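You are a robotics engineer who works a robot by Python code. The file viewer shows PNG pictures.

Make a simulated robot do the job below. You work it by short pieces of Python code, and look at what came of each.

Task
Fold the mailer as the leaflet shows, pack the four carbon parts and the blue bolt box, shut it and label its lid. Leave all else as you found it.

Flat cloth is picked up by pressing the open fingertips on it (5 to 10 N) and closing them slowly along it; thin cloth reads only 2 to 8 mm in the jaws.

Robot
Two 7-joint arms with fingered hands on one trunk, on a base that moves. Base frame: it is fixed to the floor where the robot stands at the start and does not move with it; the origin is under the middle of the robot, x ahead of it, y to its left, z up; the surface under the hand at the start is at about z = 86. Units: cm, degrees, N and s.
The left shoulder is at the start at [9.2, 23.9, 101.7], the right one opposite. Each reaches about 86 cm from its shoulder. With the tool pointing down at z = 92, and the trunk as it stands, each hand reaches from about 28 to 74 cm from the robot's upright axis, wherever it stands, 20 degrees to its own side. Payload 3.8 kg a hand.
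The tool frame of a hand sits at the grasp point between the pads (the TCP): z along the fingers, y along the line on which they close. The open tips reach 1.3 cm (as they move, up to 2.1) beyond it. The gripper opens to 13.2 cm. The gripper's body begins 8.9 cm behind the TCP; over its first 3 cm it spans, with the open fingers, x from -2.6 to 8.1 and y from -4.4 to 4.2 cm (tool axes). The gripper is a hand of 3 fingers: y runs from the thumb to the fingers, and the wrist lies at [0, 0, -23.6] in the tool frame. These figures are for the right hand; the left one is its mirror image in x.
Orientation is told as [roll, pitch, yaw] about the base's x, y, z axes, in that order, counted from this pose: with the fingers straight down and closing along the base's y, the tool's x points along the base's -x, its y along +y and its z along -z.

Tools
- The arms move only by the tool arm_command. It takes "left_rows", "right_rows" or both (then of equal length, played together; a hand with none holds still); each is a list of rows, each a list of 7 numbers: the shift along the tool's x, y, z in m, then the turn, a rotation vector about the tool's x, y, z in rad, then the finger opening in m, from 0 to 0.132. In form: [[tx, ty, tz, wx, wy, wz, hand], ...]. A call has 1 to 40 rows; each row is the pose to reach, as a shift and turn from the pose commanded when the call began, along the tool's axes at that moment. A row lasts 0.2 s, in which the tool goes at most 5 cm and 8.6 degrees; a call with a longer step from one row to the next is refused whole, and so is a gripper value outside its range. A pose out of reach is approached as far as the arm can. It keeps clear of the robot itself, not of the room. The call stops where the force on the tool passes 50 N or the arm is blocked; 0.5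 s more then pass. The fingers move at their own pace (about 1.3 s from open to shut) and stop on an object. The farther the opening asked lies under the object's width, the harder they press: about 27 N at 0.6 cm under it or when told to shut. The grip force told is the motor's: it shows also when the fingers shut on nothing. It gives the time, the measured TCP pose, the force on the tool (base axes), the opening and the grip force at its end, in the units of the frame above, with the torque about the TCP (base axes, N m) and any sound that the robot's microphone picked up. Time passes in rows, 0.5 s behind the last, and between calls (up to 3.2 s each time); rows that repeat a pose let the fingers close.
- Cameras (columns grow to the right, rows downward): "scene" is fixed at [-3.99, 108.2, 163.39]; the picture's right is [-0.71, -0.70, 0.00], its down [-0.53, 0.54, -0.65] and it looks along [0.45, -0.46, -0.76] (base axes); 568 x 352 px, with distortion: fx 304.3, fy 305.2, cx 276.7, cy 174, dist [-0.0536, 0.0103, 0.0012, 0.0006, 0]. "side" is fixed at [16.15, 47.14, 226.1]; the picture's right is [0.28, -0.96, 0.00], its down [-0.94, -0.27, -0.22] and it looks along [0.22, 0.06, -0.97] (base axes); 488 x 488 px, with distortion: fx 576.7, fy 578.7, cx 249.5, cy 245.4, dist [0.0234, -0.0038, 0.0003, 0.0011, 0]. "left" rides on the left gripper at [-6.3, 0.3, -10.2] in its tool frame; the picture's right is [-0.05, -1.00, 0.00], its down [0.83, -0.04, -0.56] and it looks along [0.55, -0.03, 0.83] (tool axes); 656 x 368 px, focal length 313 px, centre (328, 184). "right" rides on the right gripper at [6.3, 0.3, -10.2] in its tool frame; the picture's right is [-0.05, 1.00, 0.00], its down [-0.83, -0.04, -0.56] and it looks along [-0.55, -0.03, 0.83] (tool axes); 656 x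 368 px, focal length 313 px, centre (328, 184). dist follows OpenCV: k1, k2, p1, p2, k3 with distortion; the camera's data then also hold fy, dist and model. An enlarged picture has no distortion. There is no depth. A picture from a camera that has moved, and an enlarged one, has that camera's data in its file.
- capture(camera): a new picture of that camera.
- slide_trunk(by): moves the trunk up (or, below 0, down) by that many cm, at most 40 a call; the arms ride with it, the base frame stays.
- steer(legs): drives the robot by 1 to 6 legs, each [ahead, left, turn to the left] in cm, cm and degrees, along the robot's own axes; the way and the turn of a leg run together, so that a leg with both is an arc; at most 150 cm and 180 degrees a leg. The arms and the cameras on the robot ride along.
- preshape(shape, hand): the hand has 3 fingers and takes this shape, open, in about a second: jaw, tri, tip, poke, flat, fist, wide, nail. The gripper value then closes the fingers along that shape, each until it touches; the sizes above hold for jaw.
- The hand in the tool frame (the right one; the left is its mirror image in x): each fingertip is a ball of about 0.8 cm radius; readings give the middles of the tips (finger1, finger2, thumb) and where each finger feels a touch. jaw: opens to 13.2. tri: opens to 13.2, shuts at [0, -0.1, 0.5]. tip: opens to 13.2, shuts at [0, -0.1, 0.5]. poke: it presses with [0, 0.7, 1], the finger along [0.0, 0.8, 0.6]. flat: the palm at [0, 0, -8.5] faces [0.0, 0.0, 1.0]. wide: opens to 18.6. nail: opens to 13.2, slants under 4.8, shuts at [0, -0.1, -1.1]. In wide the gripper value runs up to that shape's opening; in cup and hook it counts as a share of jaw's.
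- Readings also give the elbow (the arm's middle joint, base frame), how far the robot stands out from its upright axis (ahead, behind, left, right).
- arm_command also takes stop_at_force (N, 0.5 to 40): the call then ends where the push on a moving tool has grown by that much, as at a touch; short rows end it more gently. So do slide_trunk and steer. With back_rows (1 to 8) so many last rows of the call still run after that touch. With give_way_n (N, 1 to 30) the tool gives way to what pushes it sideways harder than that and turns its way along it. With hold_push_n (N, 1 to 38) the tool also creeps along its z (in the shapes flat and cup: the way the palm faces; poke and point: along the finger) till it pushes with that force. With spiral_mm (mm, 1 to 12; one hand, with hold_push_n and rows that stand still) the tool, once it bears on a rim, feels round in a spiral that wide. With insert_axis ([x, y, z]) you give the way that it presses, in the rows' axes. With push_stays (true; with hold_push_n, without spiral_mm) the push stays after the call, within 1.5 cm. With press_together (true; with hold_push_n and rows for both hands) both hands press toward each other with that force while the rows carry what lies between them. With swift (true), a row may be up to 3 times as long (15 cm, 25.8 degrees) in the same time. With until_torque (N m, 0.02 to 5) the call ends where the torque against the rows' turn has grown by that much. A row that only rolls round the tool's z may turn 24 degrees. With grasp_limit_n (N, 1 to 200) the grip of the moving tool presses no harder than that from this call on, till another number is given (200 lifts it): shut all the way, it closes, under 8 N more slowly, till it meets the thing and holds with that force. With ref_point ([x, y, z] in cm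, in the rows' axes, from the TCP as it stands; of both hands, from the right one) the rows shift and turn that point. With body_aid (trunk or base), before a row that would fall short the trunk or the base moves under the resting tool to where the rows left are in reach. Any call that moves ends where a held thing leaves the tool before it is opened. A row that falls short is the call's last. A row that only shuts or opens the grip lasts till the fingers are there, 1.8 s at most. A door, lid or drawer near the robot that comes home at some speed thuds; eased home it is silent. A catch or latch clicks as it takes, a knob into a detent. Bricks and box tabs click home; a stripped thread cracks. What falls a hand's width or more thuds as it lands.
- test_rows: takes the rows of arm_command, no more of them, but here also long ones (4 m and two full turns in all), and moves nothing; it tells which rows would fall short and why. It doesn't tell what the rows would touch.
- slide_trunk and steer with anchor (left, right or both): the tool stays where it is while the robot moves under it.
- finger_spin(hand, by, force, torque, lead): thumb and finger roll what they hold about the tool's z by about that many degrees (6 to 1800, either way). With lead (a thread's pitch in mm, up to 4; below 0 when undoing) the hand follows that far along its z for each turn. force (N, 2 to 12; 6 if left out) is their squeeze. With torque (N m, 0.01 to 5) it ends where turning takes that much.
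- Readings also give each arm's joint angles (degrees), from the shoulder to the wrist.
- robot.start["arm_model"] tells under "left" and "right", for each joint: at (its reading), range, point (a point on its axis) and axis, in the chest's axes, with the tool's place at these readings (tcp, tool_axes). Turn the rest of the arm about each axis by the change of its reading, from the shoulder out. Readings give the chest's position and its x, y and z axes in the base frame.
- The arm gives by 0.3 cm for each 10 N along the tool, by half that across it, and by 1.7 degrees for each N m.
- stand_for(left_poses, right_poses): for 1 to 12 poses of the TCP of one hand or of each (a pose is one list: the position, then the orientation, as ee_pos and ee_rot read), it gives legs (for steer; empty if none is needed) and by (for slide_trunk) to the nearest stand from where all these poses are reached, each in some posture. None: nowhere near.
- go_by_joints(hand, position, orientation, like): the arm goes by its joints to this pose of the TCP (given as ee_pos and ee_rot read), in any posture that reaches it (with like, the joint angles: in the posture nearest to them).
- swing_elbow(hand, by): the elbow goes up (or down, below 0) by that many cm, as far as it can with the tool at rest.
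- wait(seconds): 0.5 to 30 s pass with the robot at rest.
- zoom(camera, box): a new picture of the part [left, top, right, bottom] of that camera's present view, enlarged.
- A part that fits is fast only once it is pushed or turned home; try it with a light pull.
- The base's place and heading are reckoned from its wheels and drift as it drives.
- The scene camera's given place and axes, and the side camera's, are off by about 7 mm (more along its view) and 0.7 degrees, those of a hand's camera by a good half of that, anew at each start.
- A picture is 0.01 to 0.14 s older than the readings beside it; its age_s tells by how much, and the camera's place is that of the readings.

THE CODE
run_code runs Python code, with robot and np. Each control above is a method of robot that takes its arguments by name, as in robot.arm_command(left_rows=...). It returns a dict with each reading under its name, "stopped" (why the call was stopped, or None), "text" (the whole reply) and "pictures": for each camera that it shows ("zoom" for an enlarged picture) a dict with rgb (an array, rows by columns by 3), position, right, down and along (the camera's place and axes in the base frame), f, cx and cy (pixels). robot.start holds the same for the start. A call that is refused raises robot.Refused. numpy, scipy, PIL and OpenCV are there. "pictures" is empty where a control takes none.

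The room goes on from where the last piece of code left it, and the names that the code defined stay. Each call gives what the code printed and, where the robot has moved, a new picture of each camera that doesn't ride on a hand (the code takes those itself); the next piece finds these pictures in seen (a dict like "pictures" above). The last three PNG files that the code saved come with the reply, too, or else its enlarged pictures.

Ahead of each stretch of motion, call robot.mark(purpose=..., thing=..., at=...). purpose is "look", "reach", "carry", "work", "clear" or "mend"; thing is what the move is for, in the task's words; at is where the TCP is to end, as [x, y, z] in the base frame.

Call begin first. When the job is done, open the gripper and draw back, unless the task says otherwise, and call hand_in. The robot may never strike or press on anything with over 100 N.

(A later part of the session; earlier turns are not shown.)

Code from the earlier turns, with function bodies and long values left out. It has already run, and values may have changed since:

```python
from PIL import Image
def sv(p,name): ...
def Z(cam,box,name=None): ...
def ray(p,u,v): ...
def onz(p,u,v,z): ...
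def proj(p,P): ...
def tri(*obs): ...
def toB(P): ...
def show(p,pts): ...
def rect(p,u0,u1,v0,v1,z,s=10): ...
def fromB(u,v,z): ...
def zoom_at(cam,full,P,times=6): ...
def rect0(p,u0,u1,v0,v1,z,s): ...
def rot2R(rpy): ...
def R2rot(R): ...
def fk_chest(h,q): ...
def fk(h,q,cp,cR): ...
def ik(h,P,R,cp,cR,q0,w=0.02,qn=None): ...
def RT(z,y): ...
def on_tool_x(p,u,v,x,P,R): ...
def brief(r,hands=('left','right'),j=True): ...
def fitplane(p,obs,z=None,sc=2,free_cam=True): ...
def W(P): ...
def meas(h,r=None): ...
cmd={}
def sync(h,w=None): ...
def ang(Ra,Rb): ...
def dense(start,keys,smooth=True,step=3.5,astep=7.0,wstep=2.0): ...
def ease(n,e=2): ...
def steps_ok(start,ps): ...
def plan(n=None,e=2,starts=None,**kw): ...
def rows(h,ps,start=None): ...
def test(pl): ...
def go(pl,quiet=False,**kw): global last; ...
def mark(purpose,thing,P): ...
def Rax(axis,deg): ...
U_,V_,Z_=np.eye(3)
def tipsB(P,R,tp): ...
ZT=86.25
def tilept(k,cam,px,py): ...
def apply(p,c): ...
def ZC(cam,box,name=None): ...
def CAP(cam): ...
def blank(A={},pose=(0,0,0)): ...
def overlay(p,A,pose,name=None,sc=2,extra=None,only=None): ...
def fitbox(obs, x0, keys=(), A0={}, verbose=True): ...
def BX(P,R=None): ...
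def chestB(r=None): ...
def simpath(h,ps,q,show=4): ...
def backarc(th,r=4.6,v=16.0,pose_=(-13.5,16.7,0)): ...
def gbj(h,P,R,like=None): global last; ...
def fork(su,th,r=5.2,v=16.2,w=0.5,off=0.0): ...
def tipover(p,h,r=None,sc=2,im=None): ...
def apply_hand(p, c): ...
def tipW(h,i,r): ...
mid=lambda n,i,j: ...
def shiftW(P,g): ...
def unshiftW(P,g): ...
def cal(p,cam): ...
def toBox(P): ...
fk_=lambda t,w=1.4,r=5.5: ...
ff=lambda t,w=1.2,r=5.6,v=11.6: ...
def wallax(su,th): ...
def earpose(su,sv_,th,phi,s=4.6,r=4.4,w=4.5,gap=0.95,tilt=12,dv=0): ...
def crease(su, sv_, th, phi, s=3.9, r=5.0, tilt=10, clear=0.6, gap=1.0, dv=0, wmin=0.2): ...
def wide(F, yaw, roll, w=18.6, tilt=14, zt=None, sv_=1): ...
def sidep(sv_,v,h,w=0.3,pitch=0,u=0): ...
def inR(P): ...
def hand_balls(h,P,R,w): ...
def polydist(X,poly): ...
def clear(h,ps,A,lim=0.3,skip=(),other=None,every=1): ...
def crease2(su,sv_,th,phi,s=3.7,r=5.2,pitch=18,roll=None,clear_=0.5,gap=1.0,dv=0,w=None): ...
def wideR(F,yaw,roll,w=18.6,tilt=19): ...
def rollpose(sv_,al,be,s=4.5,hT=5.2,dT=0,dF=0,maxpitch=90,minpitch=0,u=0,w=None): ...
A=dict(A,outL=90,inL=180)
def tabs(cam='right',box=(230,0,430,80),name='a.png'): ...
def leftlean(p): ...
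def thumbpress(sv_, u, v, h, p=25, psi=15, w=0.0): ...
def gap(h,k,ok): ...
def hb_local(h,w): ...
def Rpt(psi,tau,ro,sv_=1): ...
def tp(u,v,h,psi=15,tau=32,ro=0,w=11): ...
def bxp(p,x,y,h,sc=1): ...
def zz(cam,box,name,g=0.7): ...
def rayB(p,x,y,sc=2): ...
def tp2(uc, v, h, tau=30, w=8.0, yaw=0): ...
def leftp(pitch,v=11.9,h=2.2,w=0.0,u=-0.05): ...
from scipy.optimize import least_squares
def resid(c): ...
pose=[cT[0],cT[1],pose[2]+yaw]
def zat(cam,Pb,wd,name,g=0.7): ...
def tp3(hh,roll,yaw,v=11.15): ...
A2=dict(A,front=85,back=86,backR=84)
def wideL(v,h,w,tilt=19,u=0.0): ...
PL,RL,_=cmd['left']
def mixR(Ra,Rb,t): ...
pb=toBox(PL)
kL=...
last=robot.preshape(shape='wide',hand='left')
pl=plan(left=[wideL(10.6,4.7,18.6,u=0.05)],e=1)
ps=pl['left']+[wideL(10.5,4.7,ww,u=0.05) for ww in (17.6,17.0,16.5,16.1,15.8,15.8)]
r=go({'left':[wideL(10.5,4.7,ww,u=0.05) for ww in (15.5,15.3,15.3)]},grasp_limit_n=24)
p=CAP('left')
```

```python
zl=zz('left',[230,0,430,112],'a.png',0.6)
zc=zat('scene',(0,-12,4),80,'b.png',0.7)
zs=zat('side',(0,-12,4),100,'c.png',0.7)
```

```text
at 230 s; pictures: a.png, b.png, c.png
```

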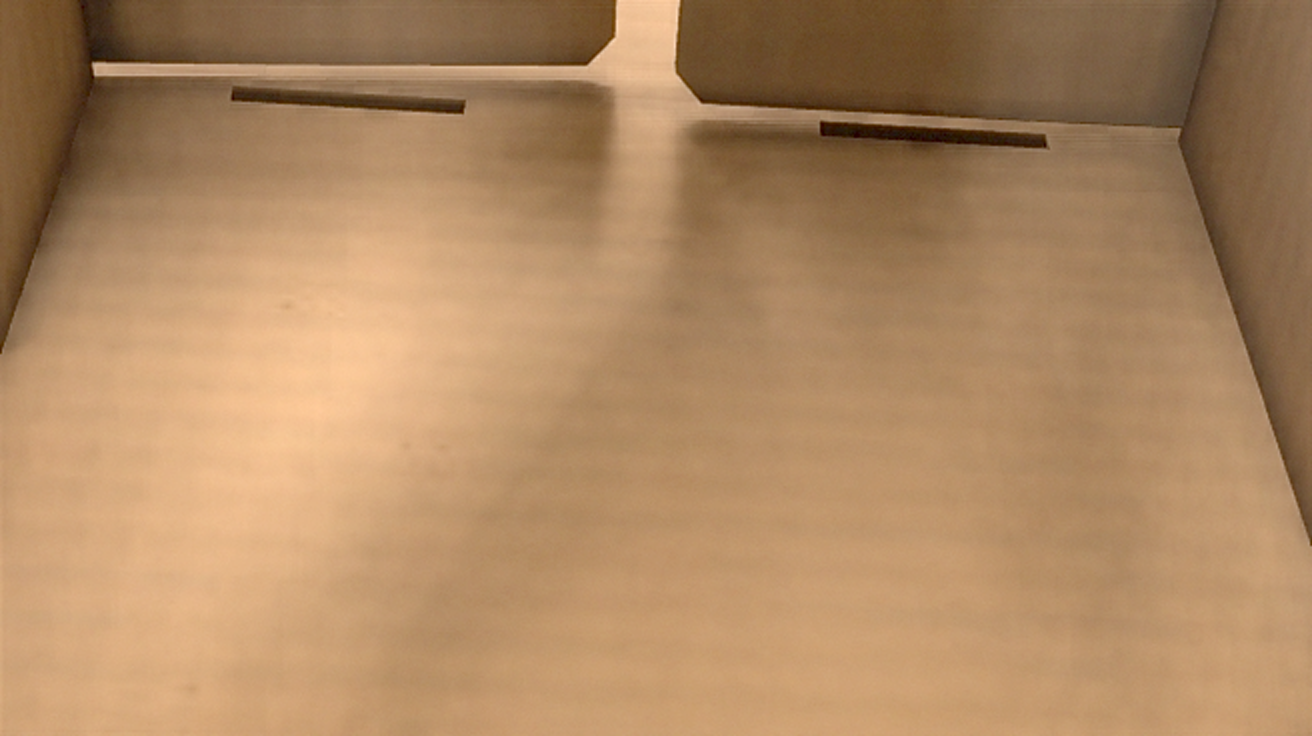

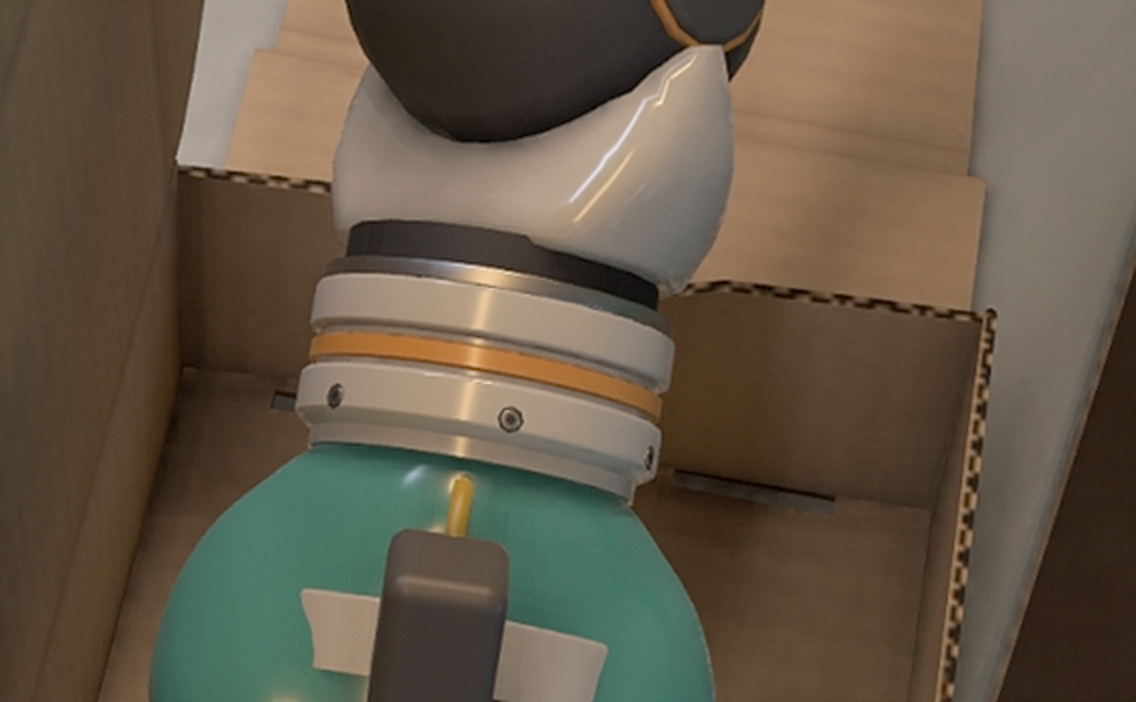

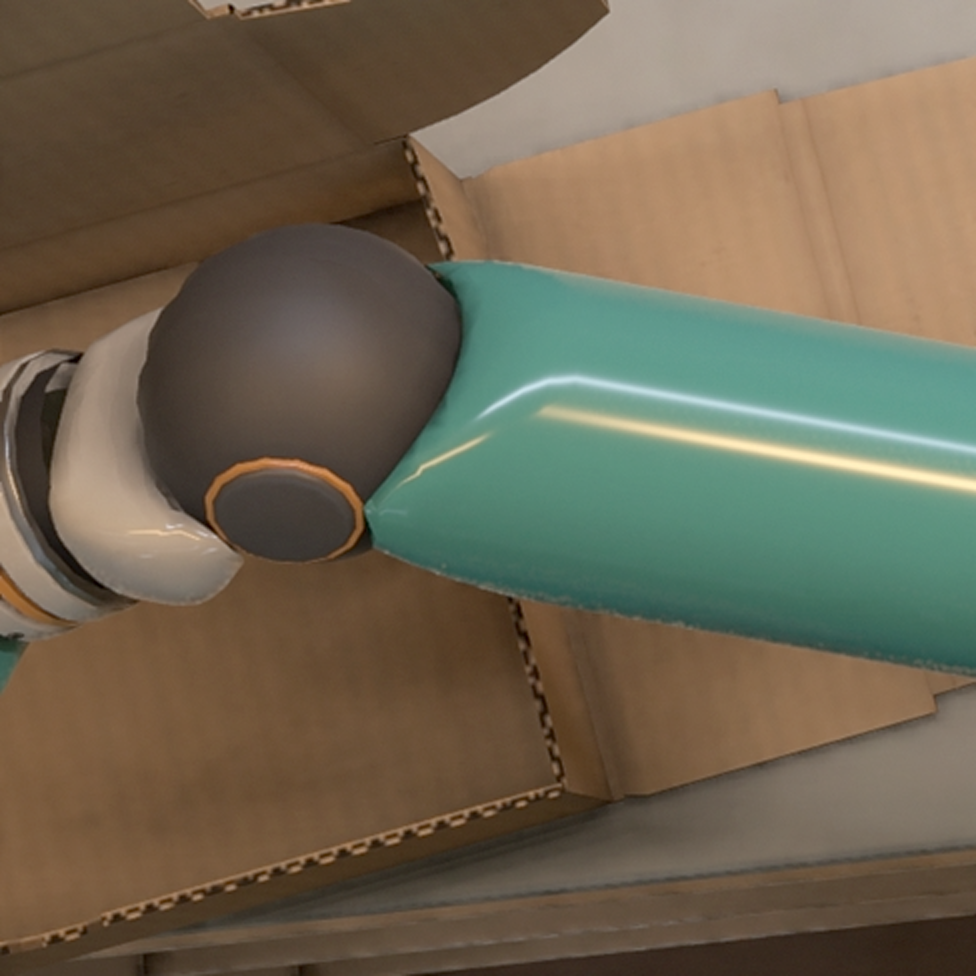

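```python
A.update(front=90,back=89,backR=85,frontR=90,inL=180,outL=90,outR=0,inR=0)
poseA=list(pose)
gL=toBox(cmd['left'][0]); RLb=Rax(Z_,-pose[2])@cmd['left'][1]; print(gL)
poseB=[-12.7,16.6,-8.0]
def at_pose(ps_,Pb,Rb):
    Rz=Rax(Z_,ps_[2]); return Rz@np.array([Pb[0],Pb[1],0.])+np.array([ps_[0],ps_[1],ZT+Pb[2]]),Rz@Rb
def inbox(k):  # T pose -> box-frame pose
    return [toBox(k[0]),Rax(Z_,-pose[2])@k[1],k[2]]
def Rs(yaw,pitch,roll=90): return Rpt(yaw,pitch,roll)
s0=inbox(cmd['right'])
kb=[inbox(tp2(0.3,11.0,10.0,25,9)),[np.array([-1.5,2,13.]),Rs(5,27,12),6],[np.array([-5,-12,13.8]),Rs(10,25,45),2],[np.array([-9,-26,8.]),Rs(15,15,80),0.3],[np.array([-9.0,-31,0.5]),Rs(17,5),0.3],[np.array([-7.2,-30.5,-3.7]),Rs(17,0),0.3]]
plb=plan(right=kb,starts={'right':s0},step=4.0)['right']; n=len(plb); print(n)
sm=lambda t:(lambda x:x*x*(3-2*x))(np.clip(t,0,1))
gA=at_pose(poseA,gL,RLb)[0]; gB=at_pose(poseB,gL,RLb)[0]
poses=[]
for i in range(n):
    t=sm((i-4)/(n-8)); yw=poseA[2]+(poseB[2]-poseA[2])*t; g=gA+(gB-gA)*t; c_=g-Rax(Z_,yw)@np.array([gL[0],gL[1],0]); poses.append([c_[0],c_[1],yw])
pl={'left':[[*at_pose(ps_,gL,RLb),15.3] for ps_ in poses],'right':[[*at_pose(ps_,k[0],k[1]),k[2]] for ps_,k in zip(poses,plb)]}
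print(steps_ok(cmd['right'],pl['right']),steps_ok(cmd['left'],pl['left']))
for i,ps_ in enumerate(poses):
    pose=ps_; clear('right',[pl['right'][i]],A,0.8,other=pl['left'][i])
pose=poseA
test(pl); q=simpath('right',pl['right'],np.array(last['right_joint angles'])); ql=simpath('left',pl['left'],np.array(last['left_joint angles']),8)
```

```text
[ 0.05 10.5   4.7 ]
18
True True
right 0 [ 0.3 10.9  9.6] ['backL/f2tip 0.5', 'lid/f2pip 0.8', 'outL/f2tip 0.5', 'inL/f2tip 0.1']
18 rows: every row is in reach
left fingertips at the last pose, as now bent (base frame): [[21.1, 94.5, 92.2], [20.7, 95.1, 89.9], [3.9, 90.6, 91.1]]
right fingertips at the last pose, as now bent (base frame): [[14.4, 51.4, 87.7], [16.8, 51.3, 87.7], [15.6, 51.3, 77.0]]
0 [-12.8  28.1  95.8] [ 77.  36. -45. 106.  98. -53.  53.] 0.0 elbow [-20. -19.  96.]
4 [-13.5  15.7  99.5] [ 65.  51. -26. 121. 101. -61.  45.] 0.0 elbow [-26. -29.  97.]
8 [-16.6   3.3 100. ] [ 36.  61.   3. 133. 109. -63.  12.] 0.0 elbow [-38. -36.  95.]
12 [-24.1  -6.9  95.3] [ -7.  47.  33. 140. 118. -64. -38.] 0.0 elbow [-59. -34.  91.]
16 [-24.8 -12.8  83.8] [ -8.  26.  28. 114. 124. -79. -86.] 0.0 elbow [-63. -25.  85.]
17 [-24.1 -12.6  82.6] [ -7.  26.  26. 111. 124. -80. -88.] 0.0 elbow [-63. -25.  84.]
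0 [-13.   27.7  91. ] [ 26.  57.  -3. 121. 113. -57.  35.] 0.0 elbow [-41.  65.  92.]
8 [-12.4  27.4  91. ] [ 31.  50.  -1. 115. 112. -69.  34.] 0.0 elbow [-39.  62.  89.]
16 [-11.2  27.   91. ] [ 41.  52.  -8. 104. 120. -77.  25.] 0.0 elbow [-34.  61.  91.]
17 [-11.2  27.   91. ] [ 41.  52.  -8. 104. 120. -77.  25.] 0.0 elbow [-34.  61.  91.]
at 230 s; pictures: scene, side
```

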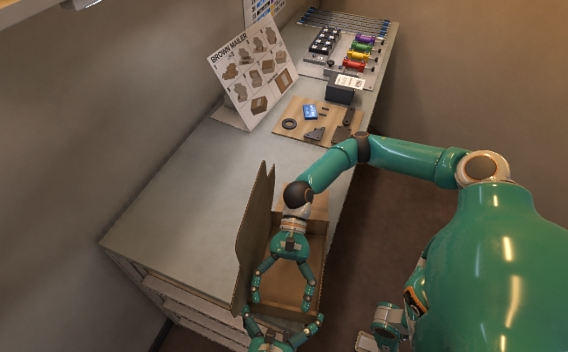

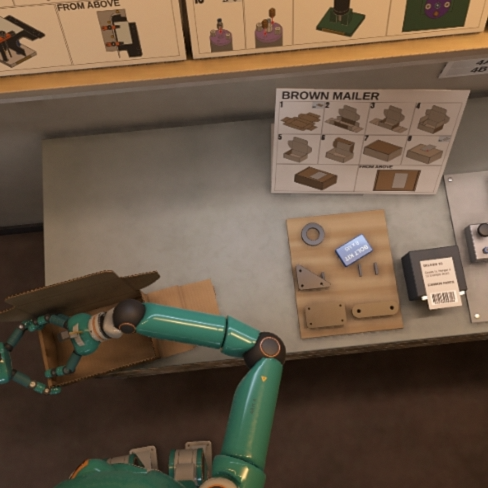

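```python
mark('reach','mailer right side flap',pl['right'][-1][0])
r=go(pl); pose=list(poseB)
print(r['right_fingertips'])
zs=zat('side',(0,-8,2),220,'c.png',0.8); overlay(zs,A,pose,'c.png')
zl=zz('left',[200,0,460,146],'a.png',0.6)
p=CAP('right'); overlay(p,A,pose,'r.png')
```

```text
t 234.4 stopped: None
left B [-11.11  27.07  90.81] rot [0.2, -70.9, -75.6] F [0.1, 0.9, 3.1] T [0.03, 0.02, 0.09] w 16.39 gf 24.2 ('q', [50.0, 71.5, -32.9, 104.6, 141.5, -60.0, 9.0])
right B [-24.1  -12.34  82.57] rot [90.4, 0.2, -2.7] F [0.0, 0.2, -0.3] T [-0.03, 0.0, 0.02] w 0.01 gf 26.7 ('q', [-8.9, 29.7, 22.1, 111.0, 128.1, -75.3, -91.9])
  > left_touch: [[-1.21, 7.83, -1.76], [1.05, 7.78, -1.01], [-0.03, -8.25, -1.07]]
  > left joints allow a turn about the tool's z of: [200.0, -180.0]
  > right joints allow a turn about the tool's z of: [290.0, -90.0]
[[1.19, 0.11, 0.38], [-1.22, -0.05, 0.5], [-0.04, -0.21, 0.15]]
at 239 s; pictures: scene, side, c.png, a.png, r.png
```

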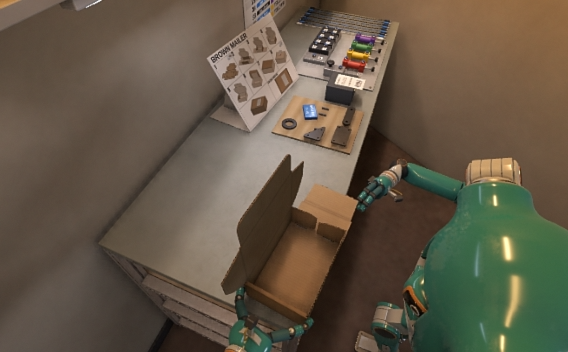

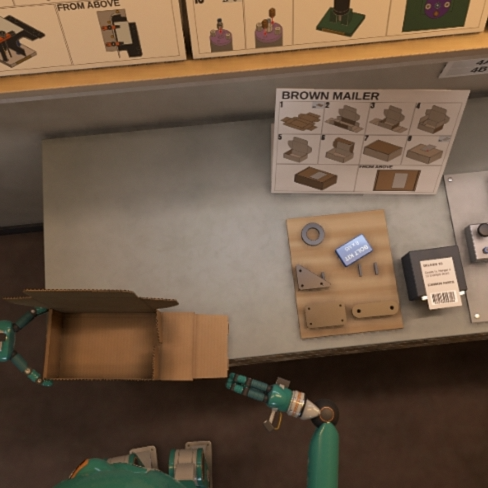

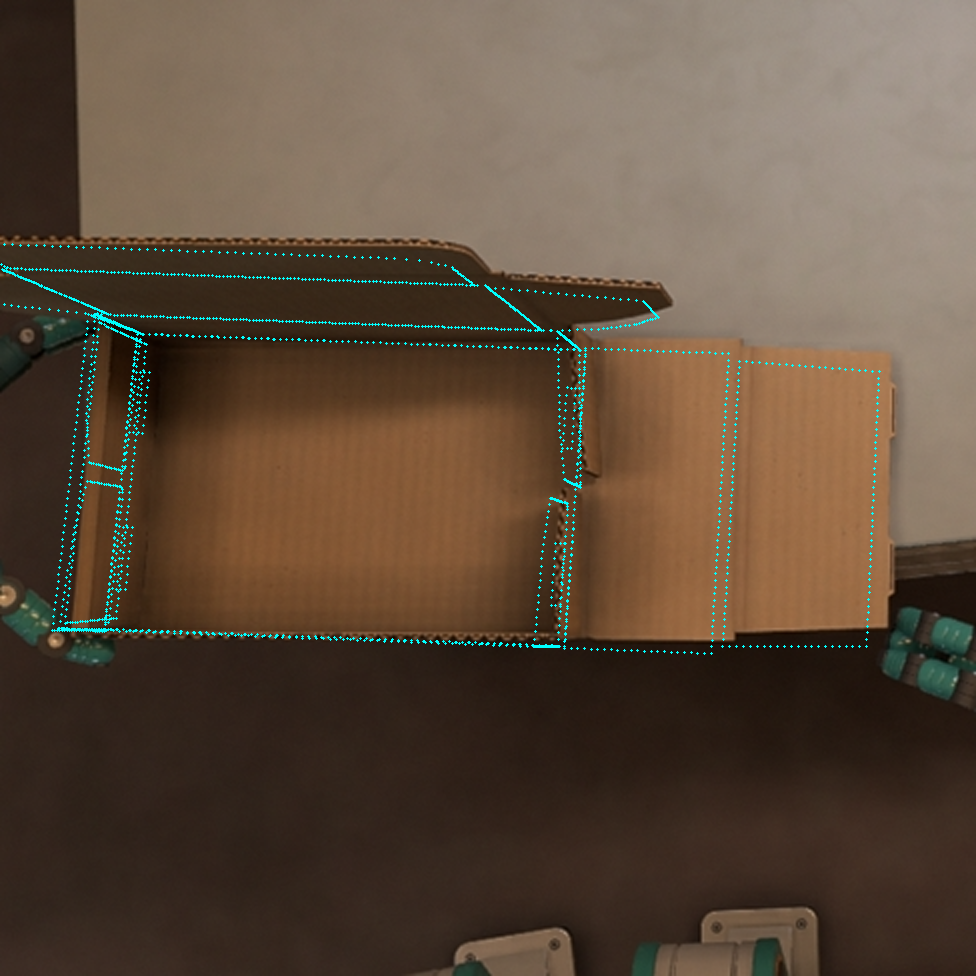

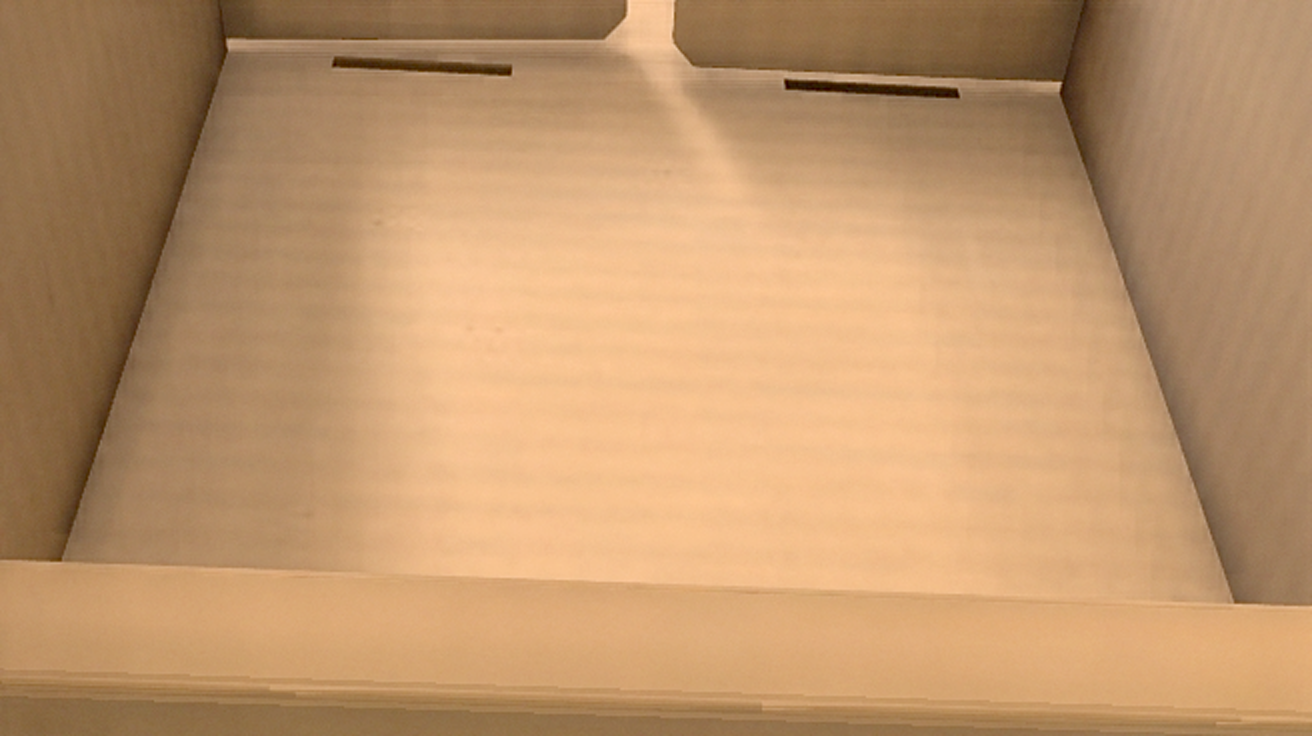

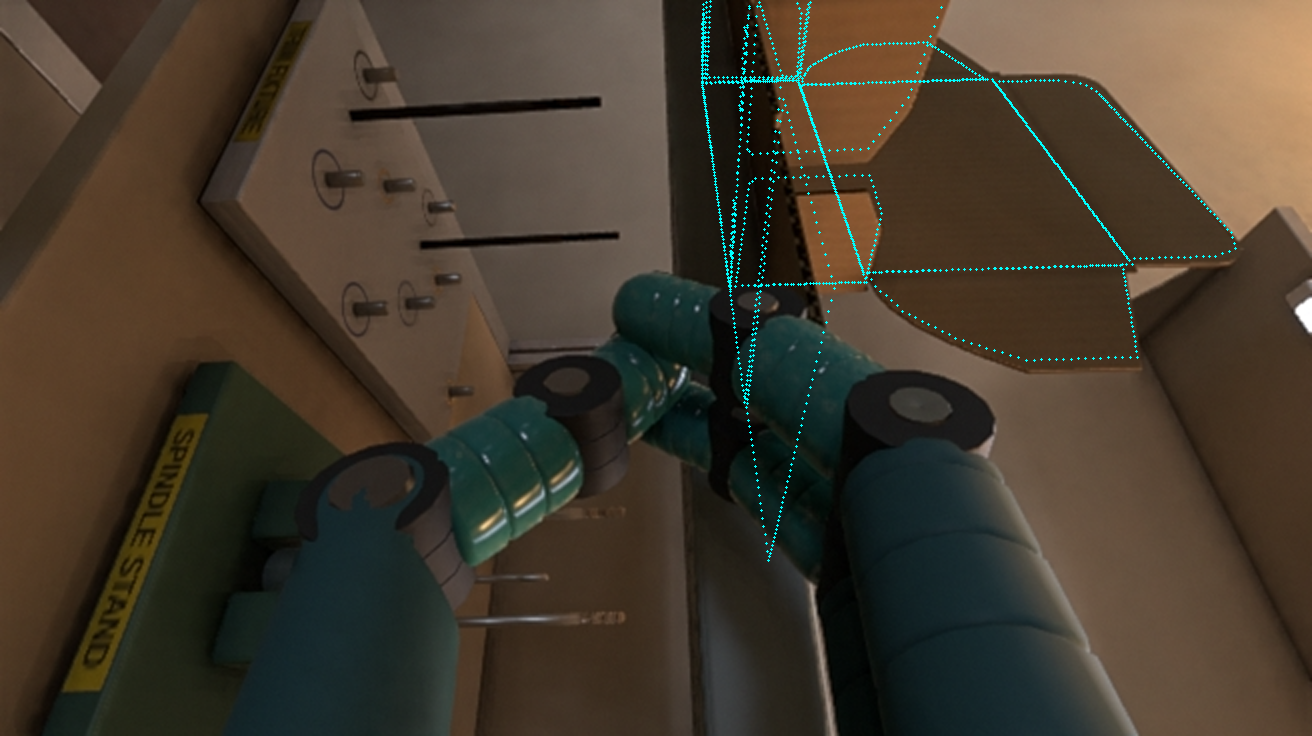

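```python
zr=zz('right',[300,0,500,112],'a.png',0.6); zr2=zz('right',[330,70,490,160],'b.png',0.6)
zs=zat('side',(-2,-20,0),100,'c.png',0.8)
```

```text
at 245 s; pictures: a.png, b.png, c.png
```

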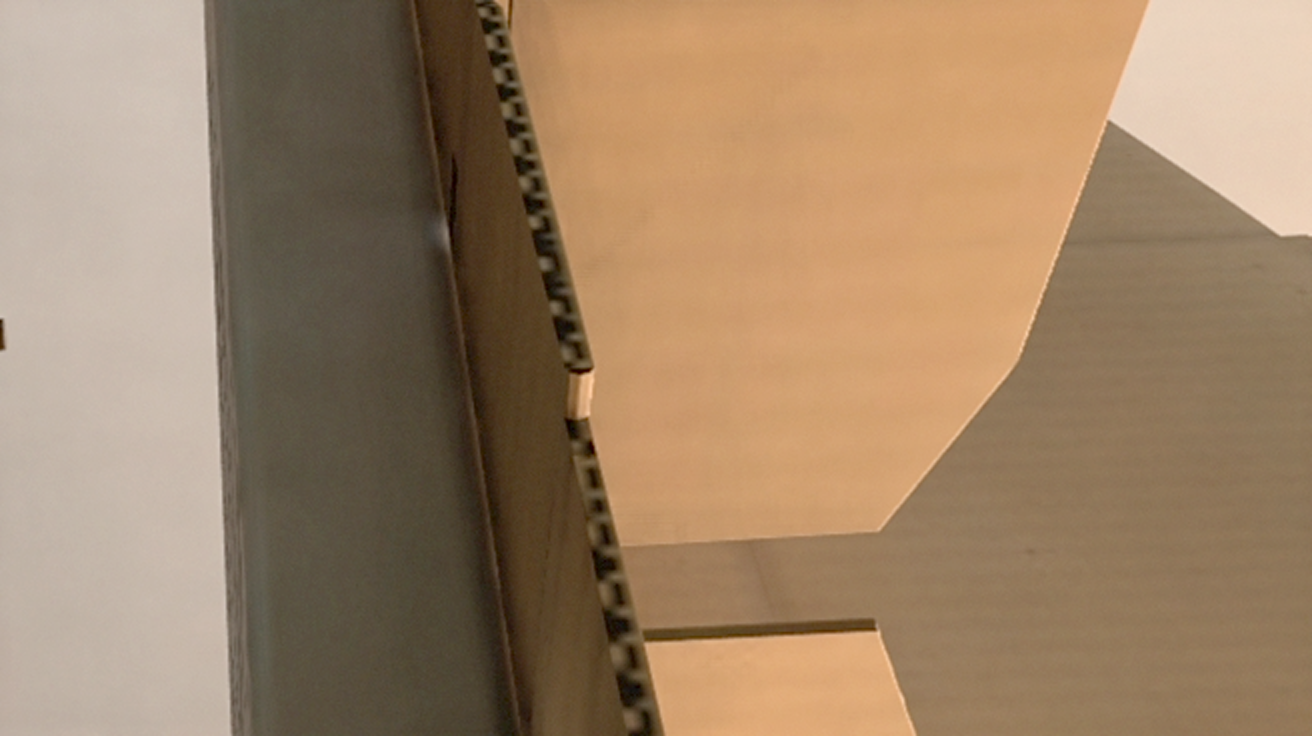

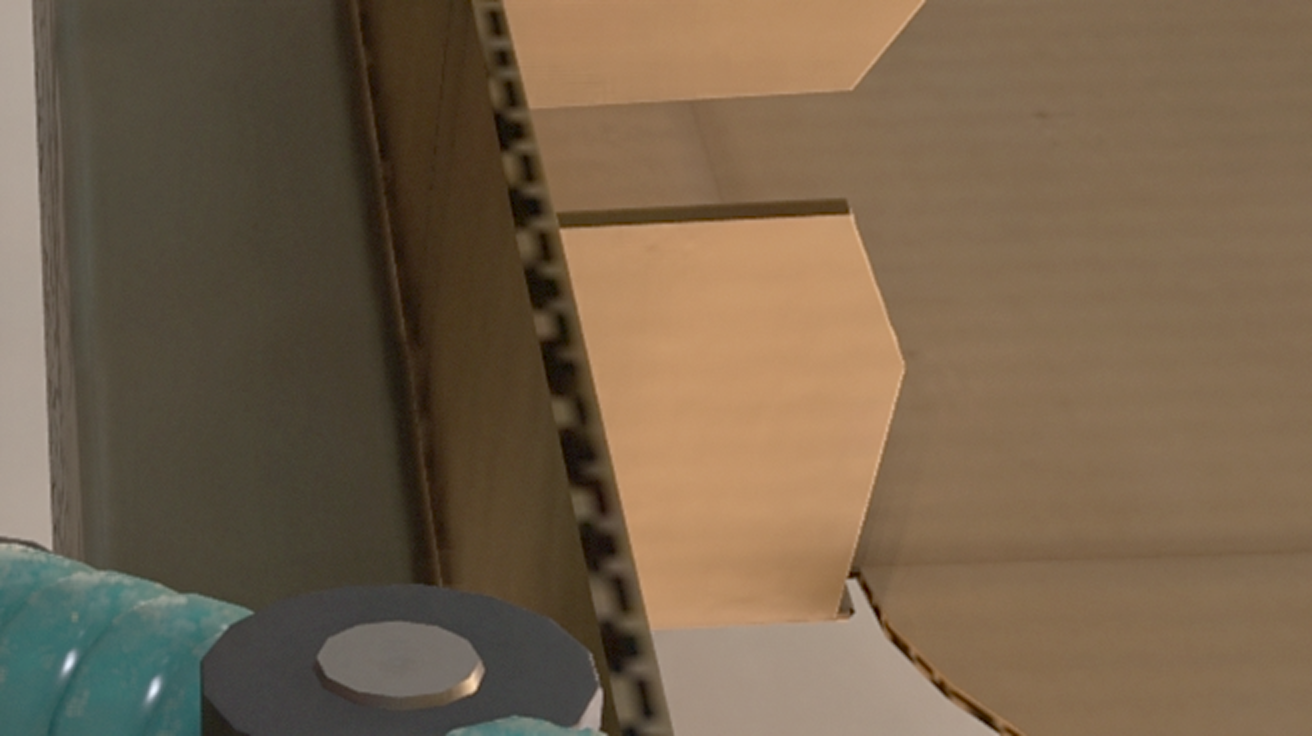

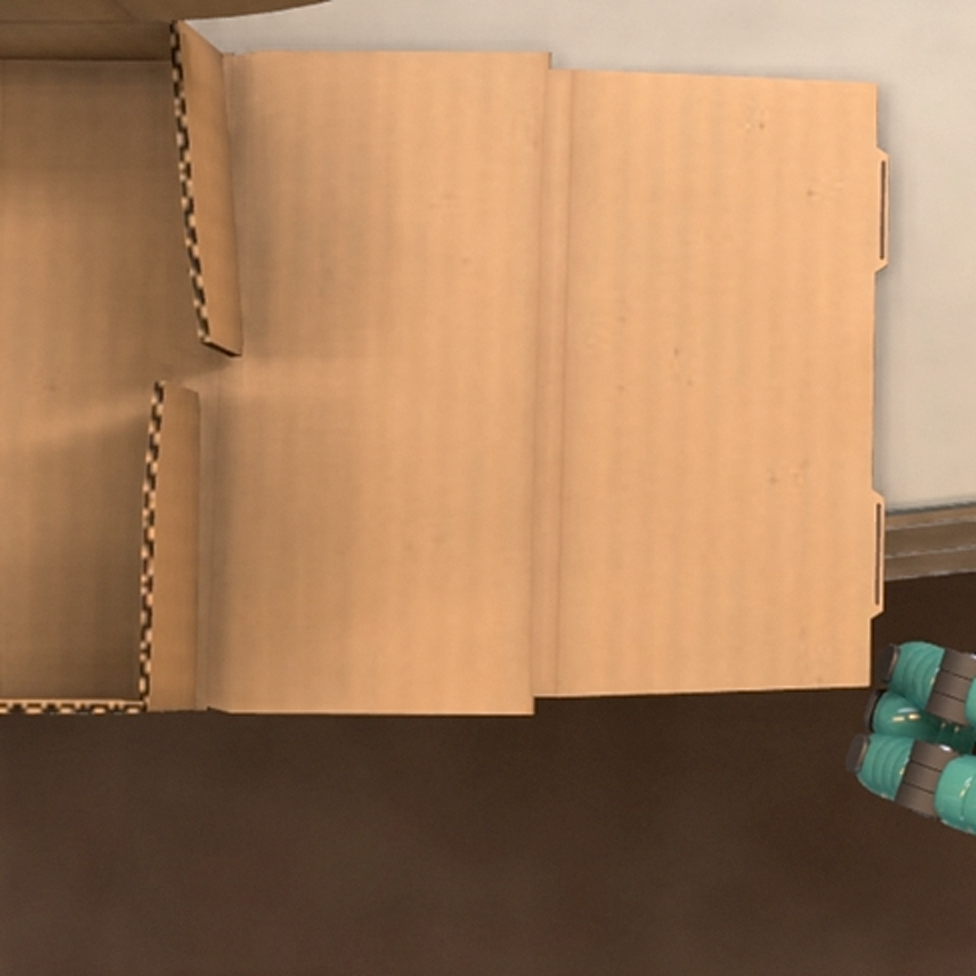

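```python
obs=[(zs,'outR',1,550,53,2),(zs,'outR',2,533,714,2),(zs,'inR',1,876,85,2),(zs,'inR',2,869,685,2),(zs,'outR',3,205,710,2),(zs,'outR',0,230,53,2),(zs,'front',2,143,707,2),(zs,'back',2,172,22,2),(zs,'backR',3,204,342,2),(zs,'frontR',3,159,384,2),
 (zr,'outR',2,582,372,2),(zr,'frontR',3,880,531,2),(zr,'frontR',4,1018,362,2),(zr2,'backR',3,850,208,2),(zr2,'backR',4,905,366,2),(zr2,'back',2,845,612,2)]
pose,A=fitbox(obs,pose,('outR','backR','frontR'),A)
print(toBox(meas('right')[0]),toBox(meas('left')[0]))
for al,be in ((65,3),(78,6),(88,10),(90,25),(90,60),(90,90),(90,130),(90,160),(90,180)):
    k=rollpose(-1,al,be,minpitch=10,u=1.5); print(al,be,toBox(k[0]).round(1),round(k[2],1),round(np.degrees(np.arcsin(-k[1][2,2]))))
```

```text
pose [-12.83  15.76  -6.07] {'back': 89, 'front': 90, 'frontL': 90, 'backL': 90, 'outL': 90, 'backR': 85.3, 'frontR': 92.3, 'inL': 180, 'outR': -1.4, 'inR': 0} res [ 7.1  4.2  2.1  2.1  4.2  3.2  3.9  5.8 11.4  5.9 11.3  0.9 11.7 14.5
  8.7 15.7]
[ -8.24 -29.13  -3.68] [ 0.52 11.44  4.56]
65 3 [  1.5 -19.6   7.6] 6.1 10
78 6 [  1.5 -16.6   8.7] 6.1 10
88 10 [  1.5 -14.    9.1] 6.2 10
90 25 [  1.5 -12.7   9.1] 6.3 16
90 60 [  1.5 -11.3   8.5] 6.1 37
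90 90 [  1.5 -10.5   7.5] 5.5 56
90 130 [  1.5 -10.5   5.9] 3.9 83
90 160 [  1.5 -11.3   4.4] 2.3 90
90 180 [  1.5 -12.    3.7] 0.8 90
at 245 s; pictures: none, as the robot has not moved
```

```python
def fit6(obs,x0,keys=(),A0={},sig=None):
    def pt(m,n,i):
        if n=='box': return m['_B'](i)
        return m[n][i[0]]*(1-i[2])+m[n][i[1]]*i[2] if isinstance(i,tuple) else m[n][i]
    def f(x):
        A_=dict(A0); A_.update(dict(zip(keys,x[6:]))); m=blank(A_,(0,0,0)); m['_B']=lambda i:np.array([i[0],i[1],ZT+i[2]])
        Rm=Rax(Z_,x[2])@Rax(U_,x[3])@Rax(V_,x[4]); o=np.array([x[0],x[1],ZT+x[5]])
        res=[((proj(p,W(o+Rm@(pt(m,n,i)-ZT*Z_)))+.5)*sc-.5-np.array([a,b]))/(p['f']*sc)*np.linalg.norm(W(o+Rm@(pt(m,n,i)-ZT*Z_))-p['position']) for p,n,i,a,b,sc in obs]
        return np.r_[np.concatenate(res),(x[6:]-np.array([A0.get(k,0) for k in keys]))*0.002,x[3:5]*0.02,x[5]*0.1]
    s=least_squares(f,np.r_[x0,0,0,0,[A0.get(k,0) for k in keys]],loss='soft_l1',f_scale=0.2)
    print('pose',s.x[:3].round(2),'about u',s.x[3].round(2),'about v',s.x[4].round(2),'dz',s.x[5].round(2),dict(zip(keys,s.x[6:].round(1))),'res cm',np.linalg.norm(s.fun[:2*len(obs)].reshape(-1,2),axis=1).round(2))
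    return s.x
oL=[(zl,'box',(5.86,-11.42,0),332,68,2),(zl,'box',(2.52,-11.42,0),512,76,2),(zl,'box',(-2.52,-11.42,0),784,90,2),(zl,'box',(-5.86,-11.42,0),959,98,2),(zl,'box',(7.73,-11.95,0),228,52,2),(zl,'box',(-7.73,-11.95,0),1060,93,2)]
oS=obs[:10]; oR=obs[10:]
fit6(oL+oR,pose,('outR','backR','frontR'),A); fit6(oL+oS,pose,('outR','backR','frontR'),A); fit6(oS+oR,pose,('outR','backR','frontR'),A); x6=fit6(oL+oS+oR,pose,('outR','backR','frontR'),A)
p=CAP('left'); overlay(p,A,poseB,'l.png')
```

```text
pose [-12.49  16.09  -6.45] about u -1.1 about v 0.34 dz -0.09 {'outR': np.float64(-3.4), 'backR': np.float64(84.4), 'frontR': np.float64(92.0)} res cm [0.06 0.05 0.04 0.1  0.06 0.07 0.01 0.05 0.15 0.19 0.15 0.08]
pose [-12.68  15.72  -6.19] about u 0.36 about v -0.26 dz 0.05 {'outR': np.float64(-2.7), 'backR': np.float64(83.8), 'frontR': np.float64(91.8)} res cm [0.12 0.13 0.08 0.11 0.26 0.12 0.09 0.12 0.03 0.04 0.04 0.05 0.02 0.19
 0.1  0.07]
pose [-12.79  15.73  -6.13] about u -0.13 about v -0.65 dz -0.13 {'outR': np.float64(-0.2), 'backR': np.float64(84.2), 'frontR': np.float64(91.7)} res cm [0.14 0.09 0.01 0.04 0.09 0.06 0.14 0.09 0.12 0.08 0.14 0.09 0.21 0.17
 0.07 0.19]
pose [-12.73  15.73  -6.18] about u -0.16 about v -0.41 dz -0.08 {'outR': np.float64(-0.9), 'backR': np.float64(84.7), 'frontR': np.float64(92.0)} res cm [0.17 0.18 0.13 0.17 0.31 0.11 0.11 0.1  0.03 0.01 0.05 0.03 0.07 0.15
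 0.18 0.09 0.18 0.08 0.24 0.21 0.08 0.26]
at 247 s; pictures: l.png
```

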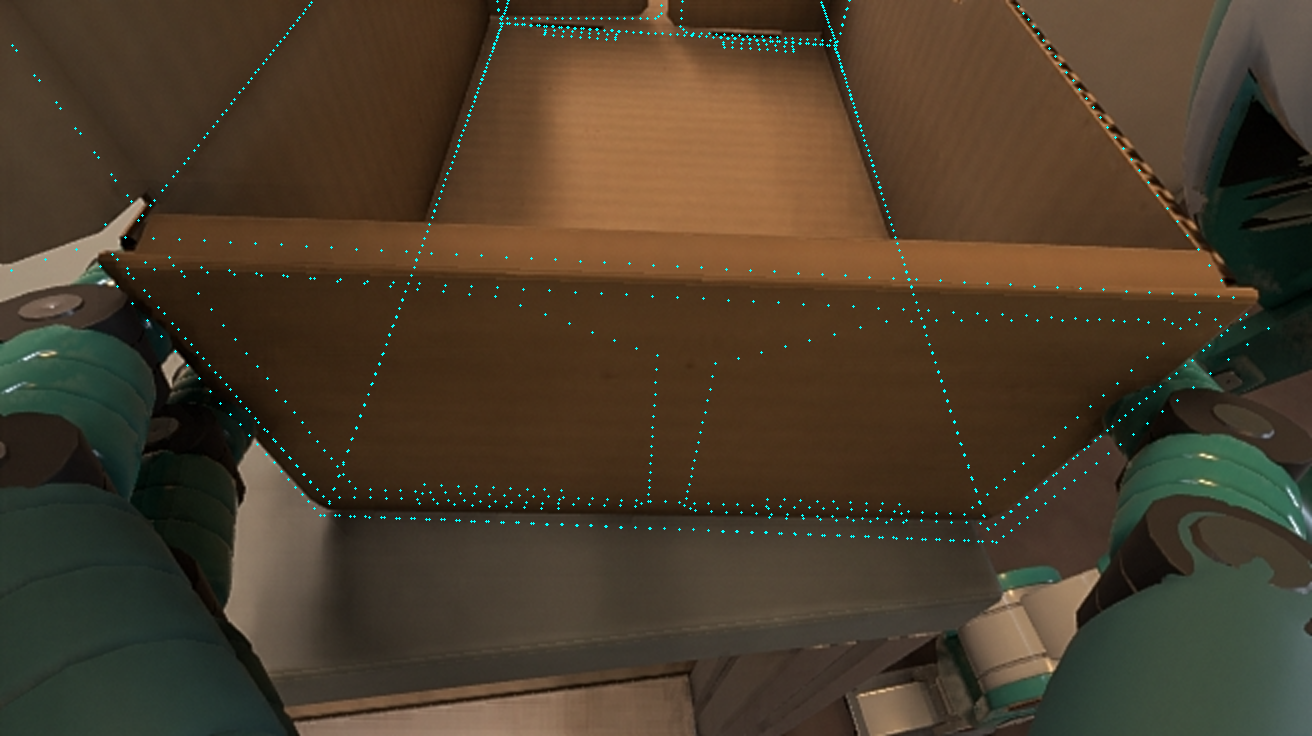

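```python
pose=[-12.65,15.95,-6.25]; A.update(outR=0,backR=85,frontR=91)
def kB_(P,R,w): return [*BX(P,R),w]
ks=[kB_((-6.8,-26.8,-3.6),Rs(16,0),0.8),kB_((-6.6,-26.2,-1.4),Rs(16,2),0.8),kB_((-5.6,-24.9,2.4),Rs(14,8),0.8),kB_((-3.0,-22.3,5.2),Rs(8,13),1.2),kB_((0,-20.6,6.8),Rs(3,12),3.5),rollpose(-1,65,3,minpitch=10,u=1.5)]
pl=plan(right=ks,step=2.2)
clear('right',pl['right'],A,0.7,skip=('outR','inR')); test(pl)
for k in ks: print([toBox(b[1]).round(1) for b in hand_balls('right',*k) if b[0] in('f1tip','f2tip','thtip')])
```

```text
12 rows: every row is in reach
right fingertips at the last pose, as now bent (base frame): [[20.9, 63.3, 93.8], [23.2, 63.9, 93.7], [22.1, 63.3, 93.5]]
[array([ -7.8, -26. ,  -2.4]), array([ -5.5, -26.7,  -2.4]), array([ -6.7, -26.3,  -4.8])]
[array([ -7.6, -25.3,  -0.2]), array([ -5.3, -26. ,  -0.2]), array([ -6.5, -25.8,  -2.6])]
[array([ -6.6, -24. ,   3.5]), array([ -4.3, -24.5,   3.5]), array([ -5.5, -24.6,   1.1])]
[array([ -4.1, -21.3,   6.5]), array([ -1.7, -21.7,   6.5]), array([ -3. , -22.1,   3.7])]
[array([ -1.1, -19.5,   9.2]), array([  1.3, -19.6,   9.2]), array([ -0. , -20.6,   4.2])]
[array([  0.3, -18.4,  11.3]), array([  2.7, -18.4,  11.3]), array([  1.5, -19.7,   3.7])]
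at 249 s; pictures: scene, side
```

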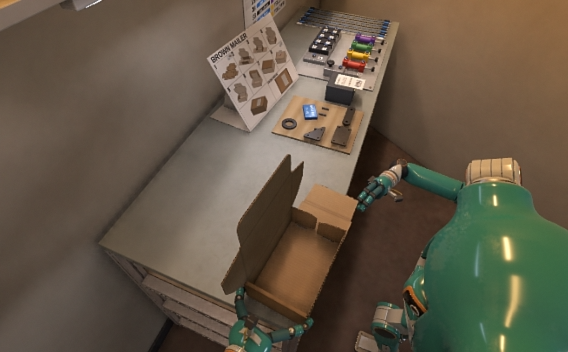

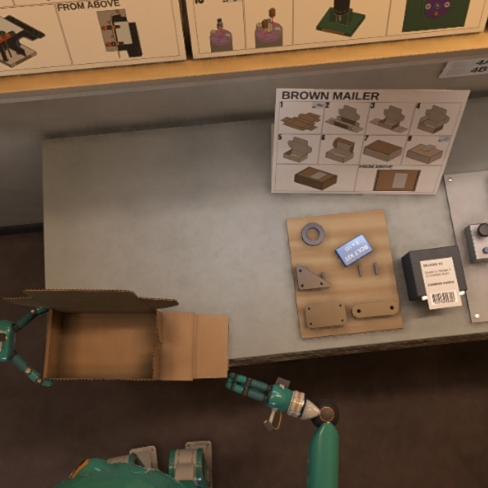

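```python
pl=plan(right=ks,n=15)
mark('work','mailer right side wall',pl['right'][-1][0])
r=go(pl); print(r['right_fingertips'])
A.update(outR=64,inR=6)
zs=zat('side',(0,-6,2),200,'c.png',0.8); overlay(zs,A,pose,'c.png')
p=CAP('right'); overlay(p,A,pose,'r.png')
zl=zz('left',[200,0,460,146],'a.png',0.6)
```

```text
resync right off by [-0.34  0.04 -0.22] 0.6
t 253.3 stopped: stopped in row 15 (left hand): the held thing left the tool; the commanded pose is now the measured one
left B [-11.05  27.16  90.99] rot [-0.6, -71.0, -75.0] F [1.2, -0.2, -0.4] T [-0.03, 0.02, 0.02] w 14.63 gf 0.1 ('q', [49.9, 71.3, -32.9, 104.4, 141.6, -60.2, 8.9])
right B [-13.62  -3.62  93.61] rot [79.8, 0.3, 15.5] F [-0.1, 0.1, -0.5] T [0.01, 0.03, 0.0] w 6.24 gf 0.2 ('q', [23.1, 50.4, 8.2, 113.6, 123.3, -69.8, -63.3])
  > left_touch: [[-2.04, 5.6, -5.79], -, -]
  > right_touch: [-, [-1.4, 5.78, -0.98], -]
  > right joints allow a turn about the tool's z of: [270.0, -120.0]
  > stopped in row 15 (left hand): the held thing left the tool; the commanded pose is now the measured one
[[1.2, 4.35, 0.55], [-1.22, 3.73, 0.57], [-0.01, -3.87, 0.43]]
at 254 s; pictures: scene, side, c.png, r.png, a.png
```

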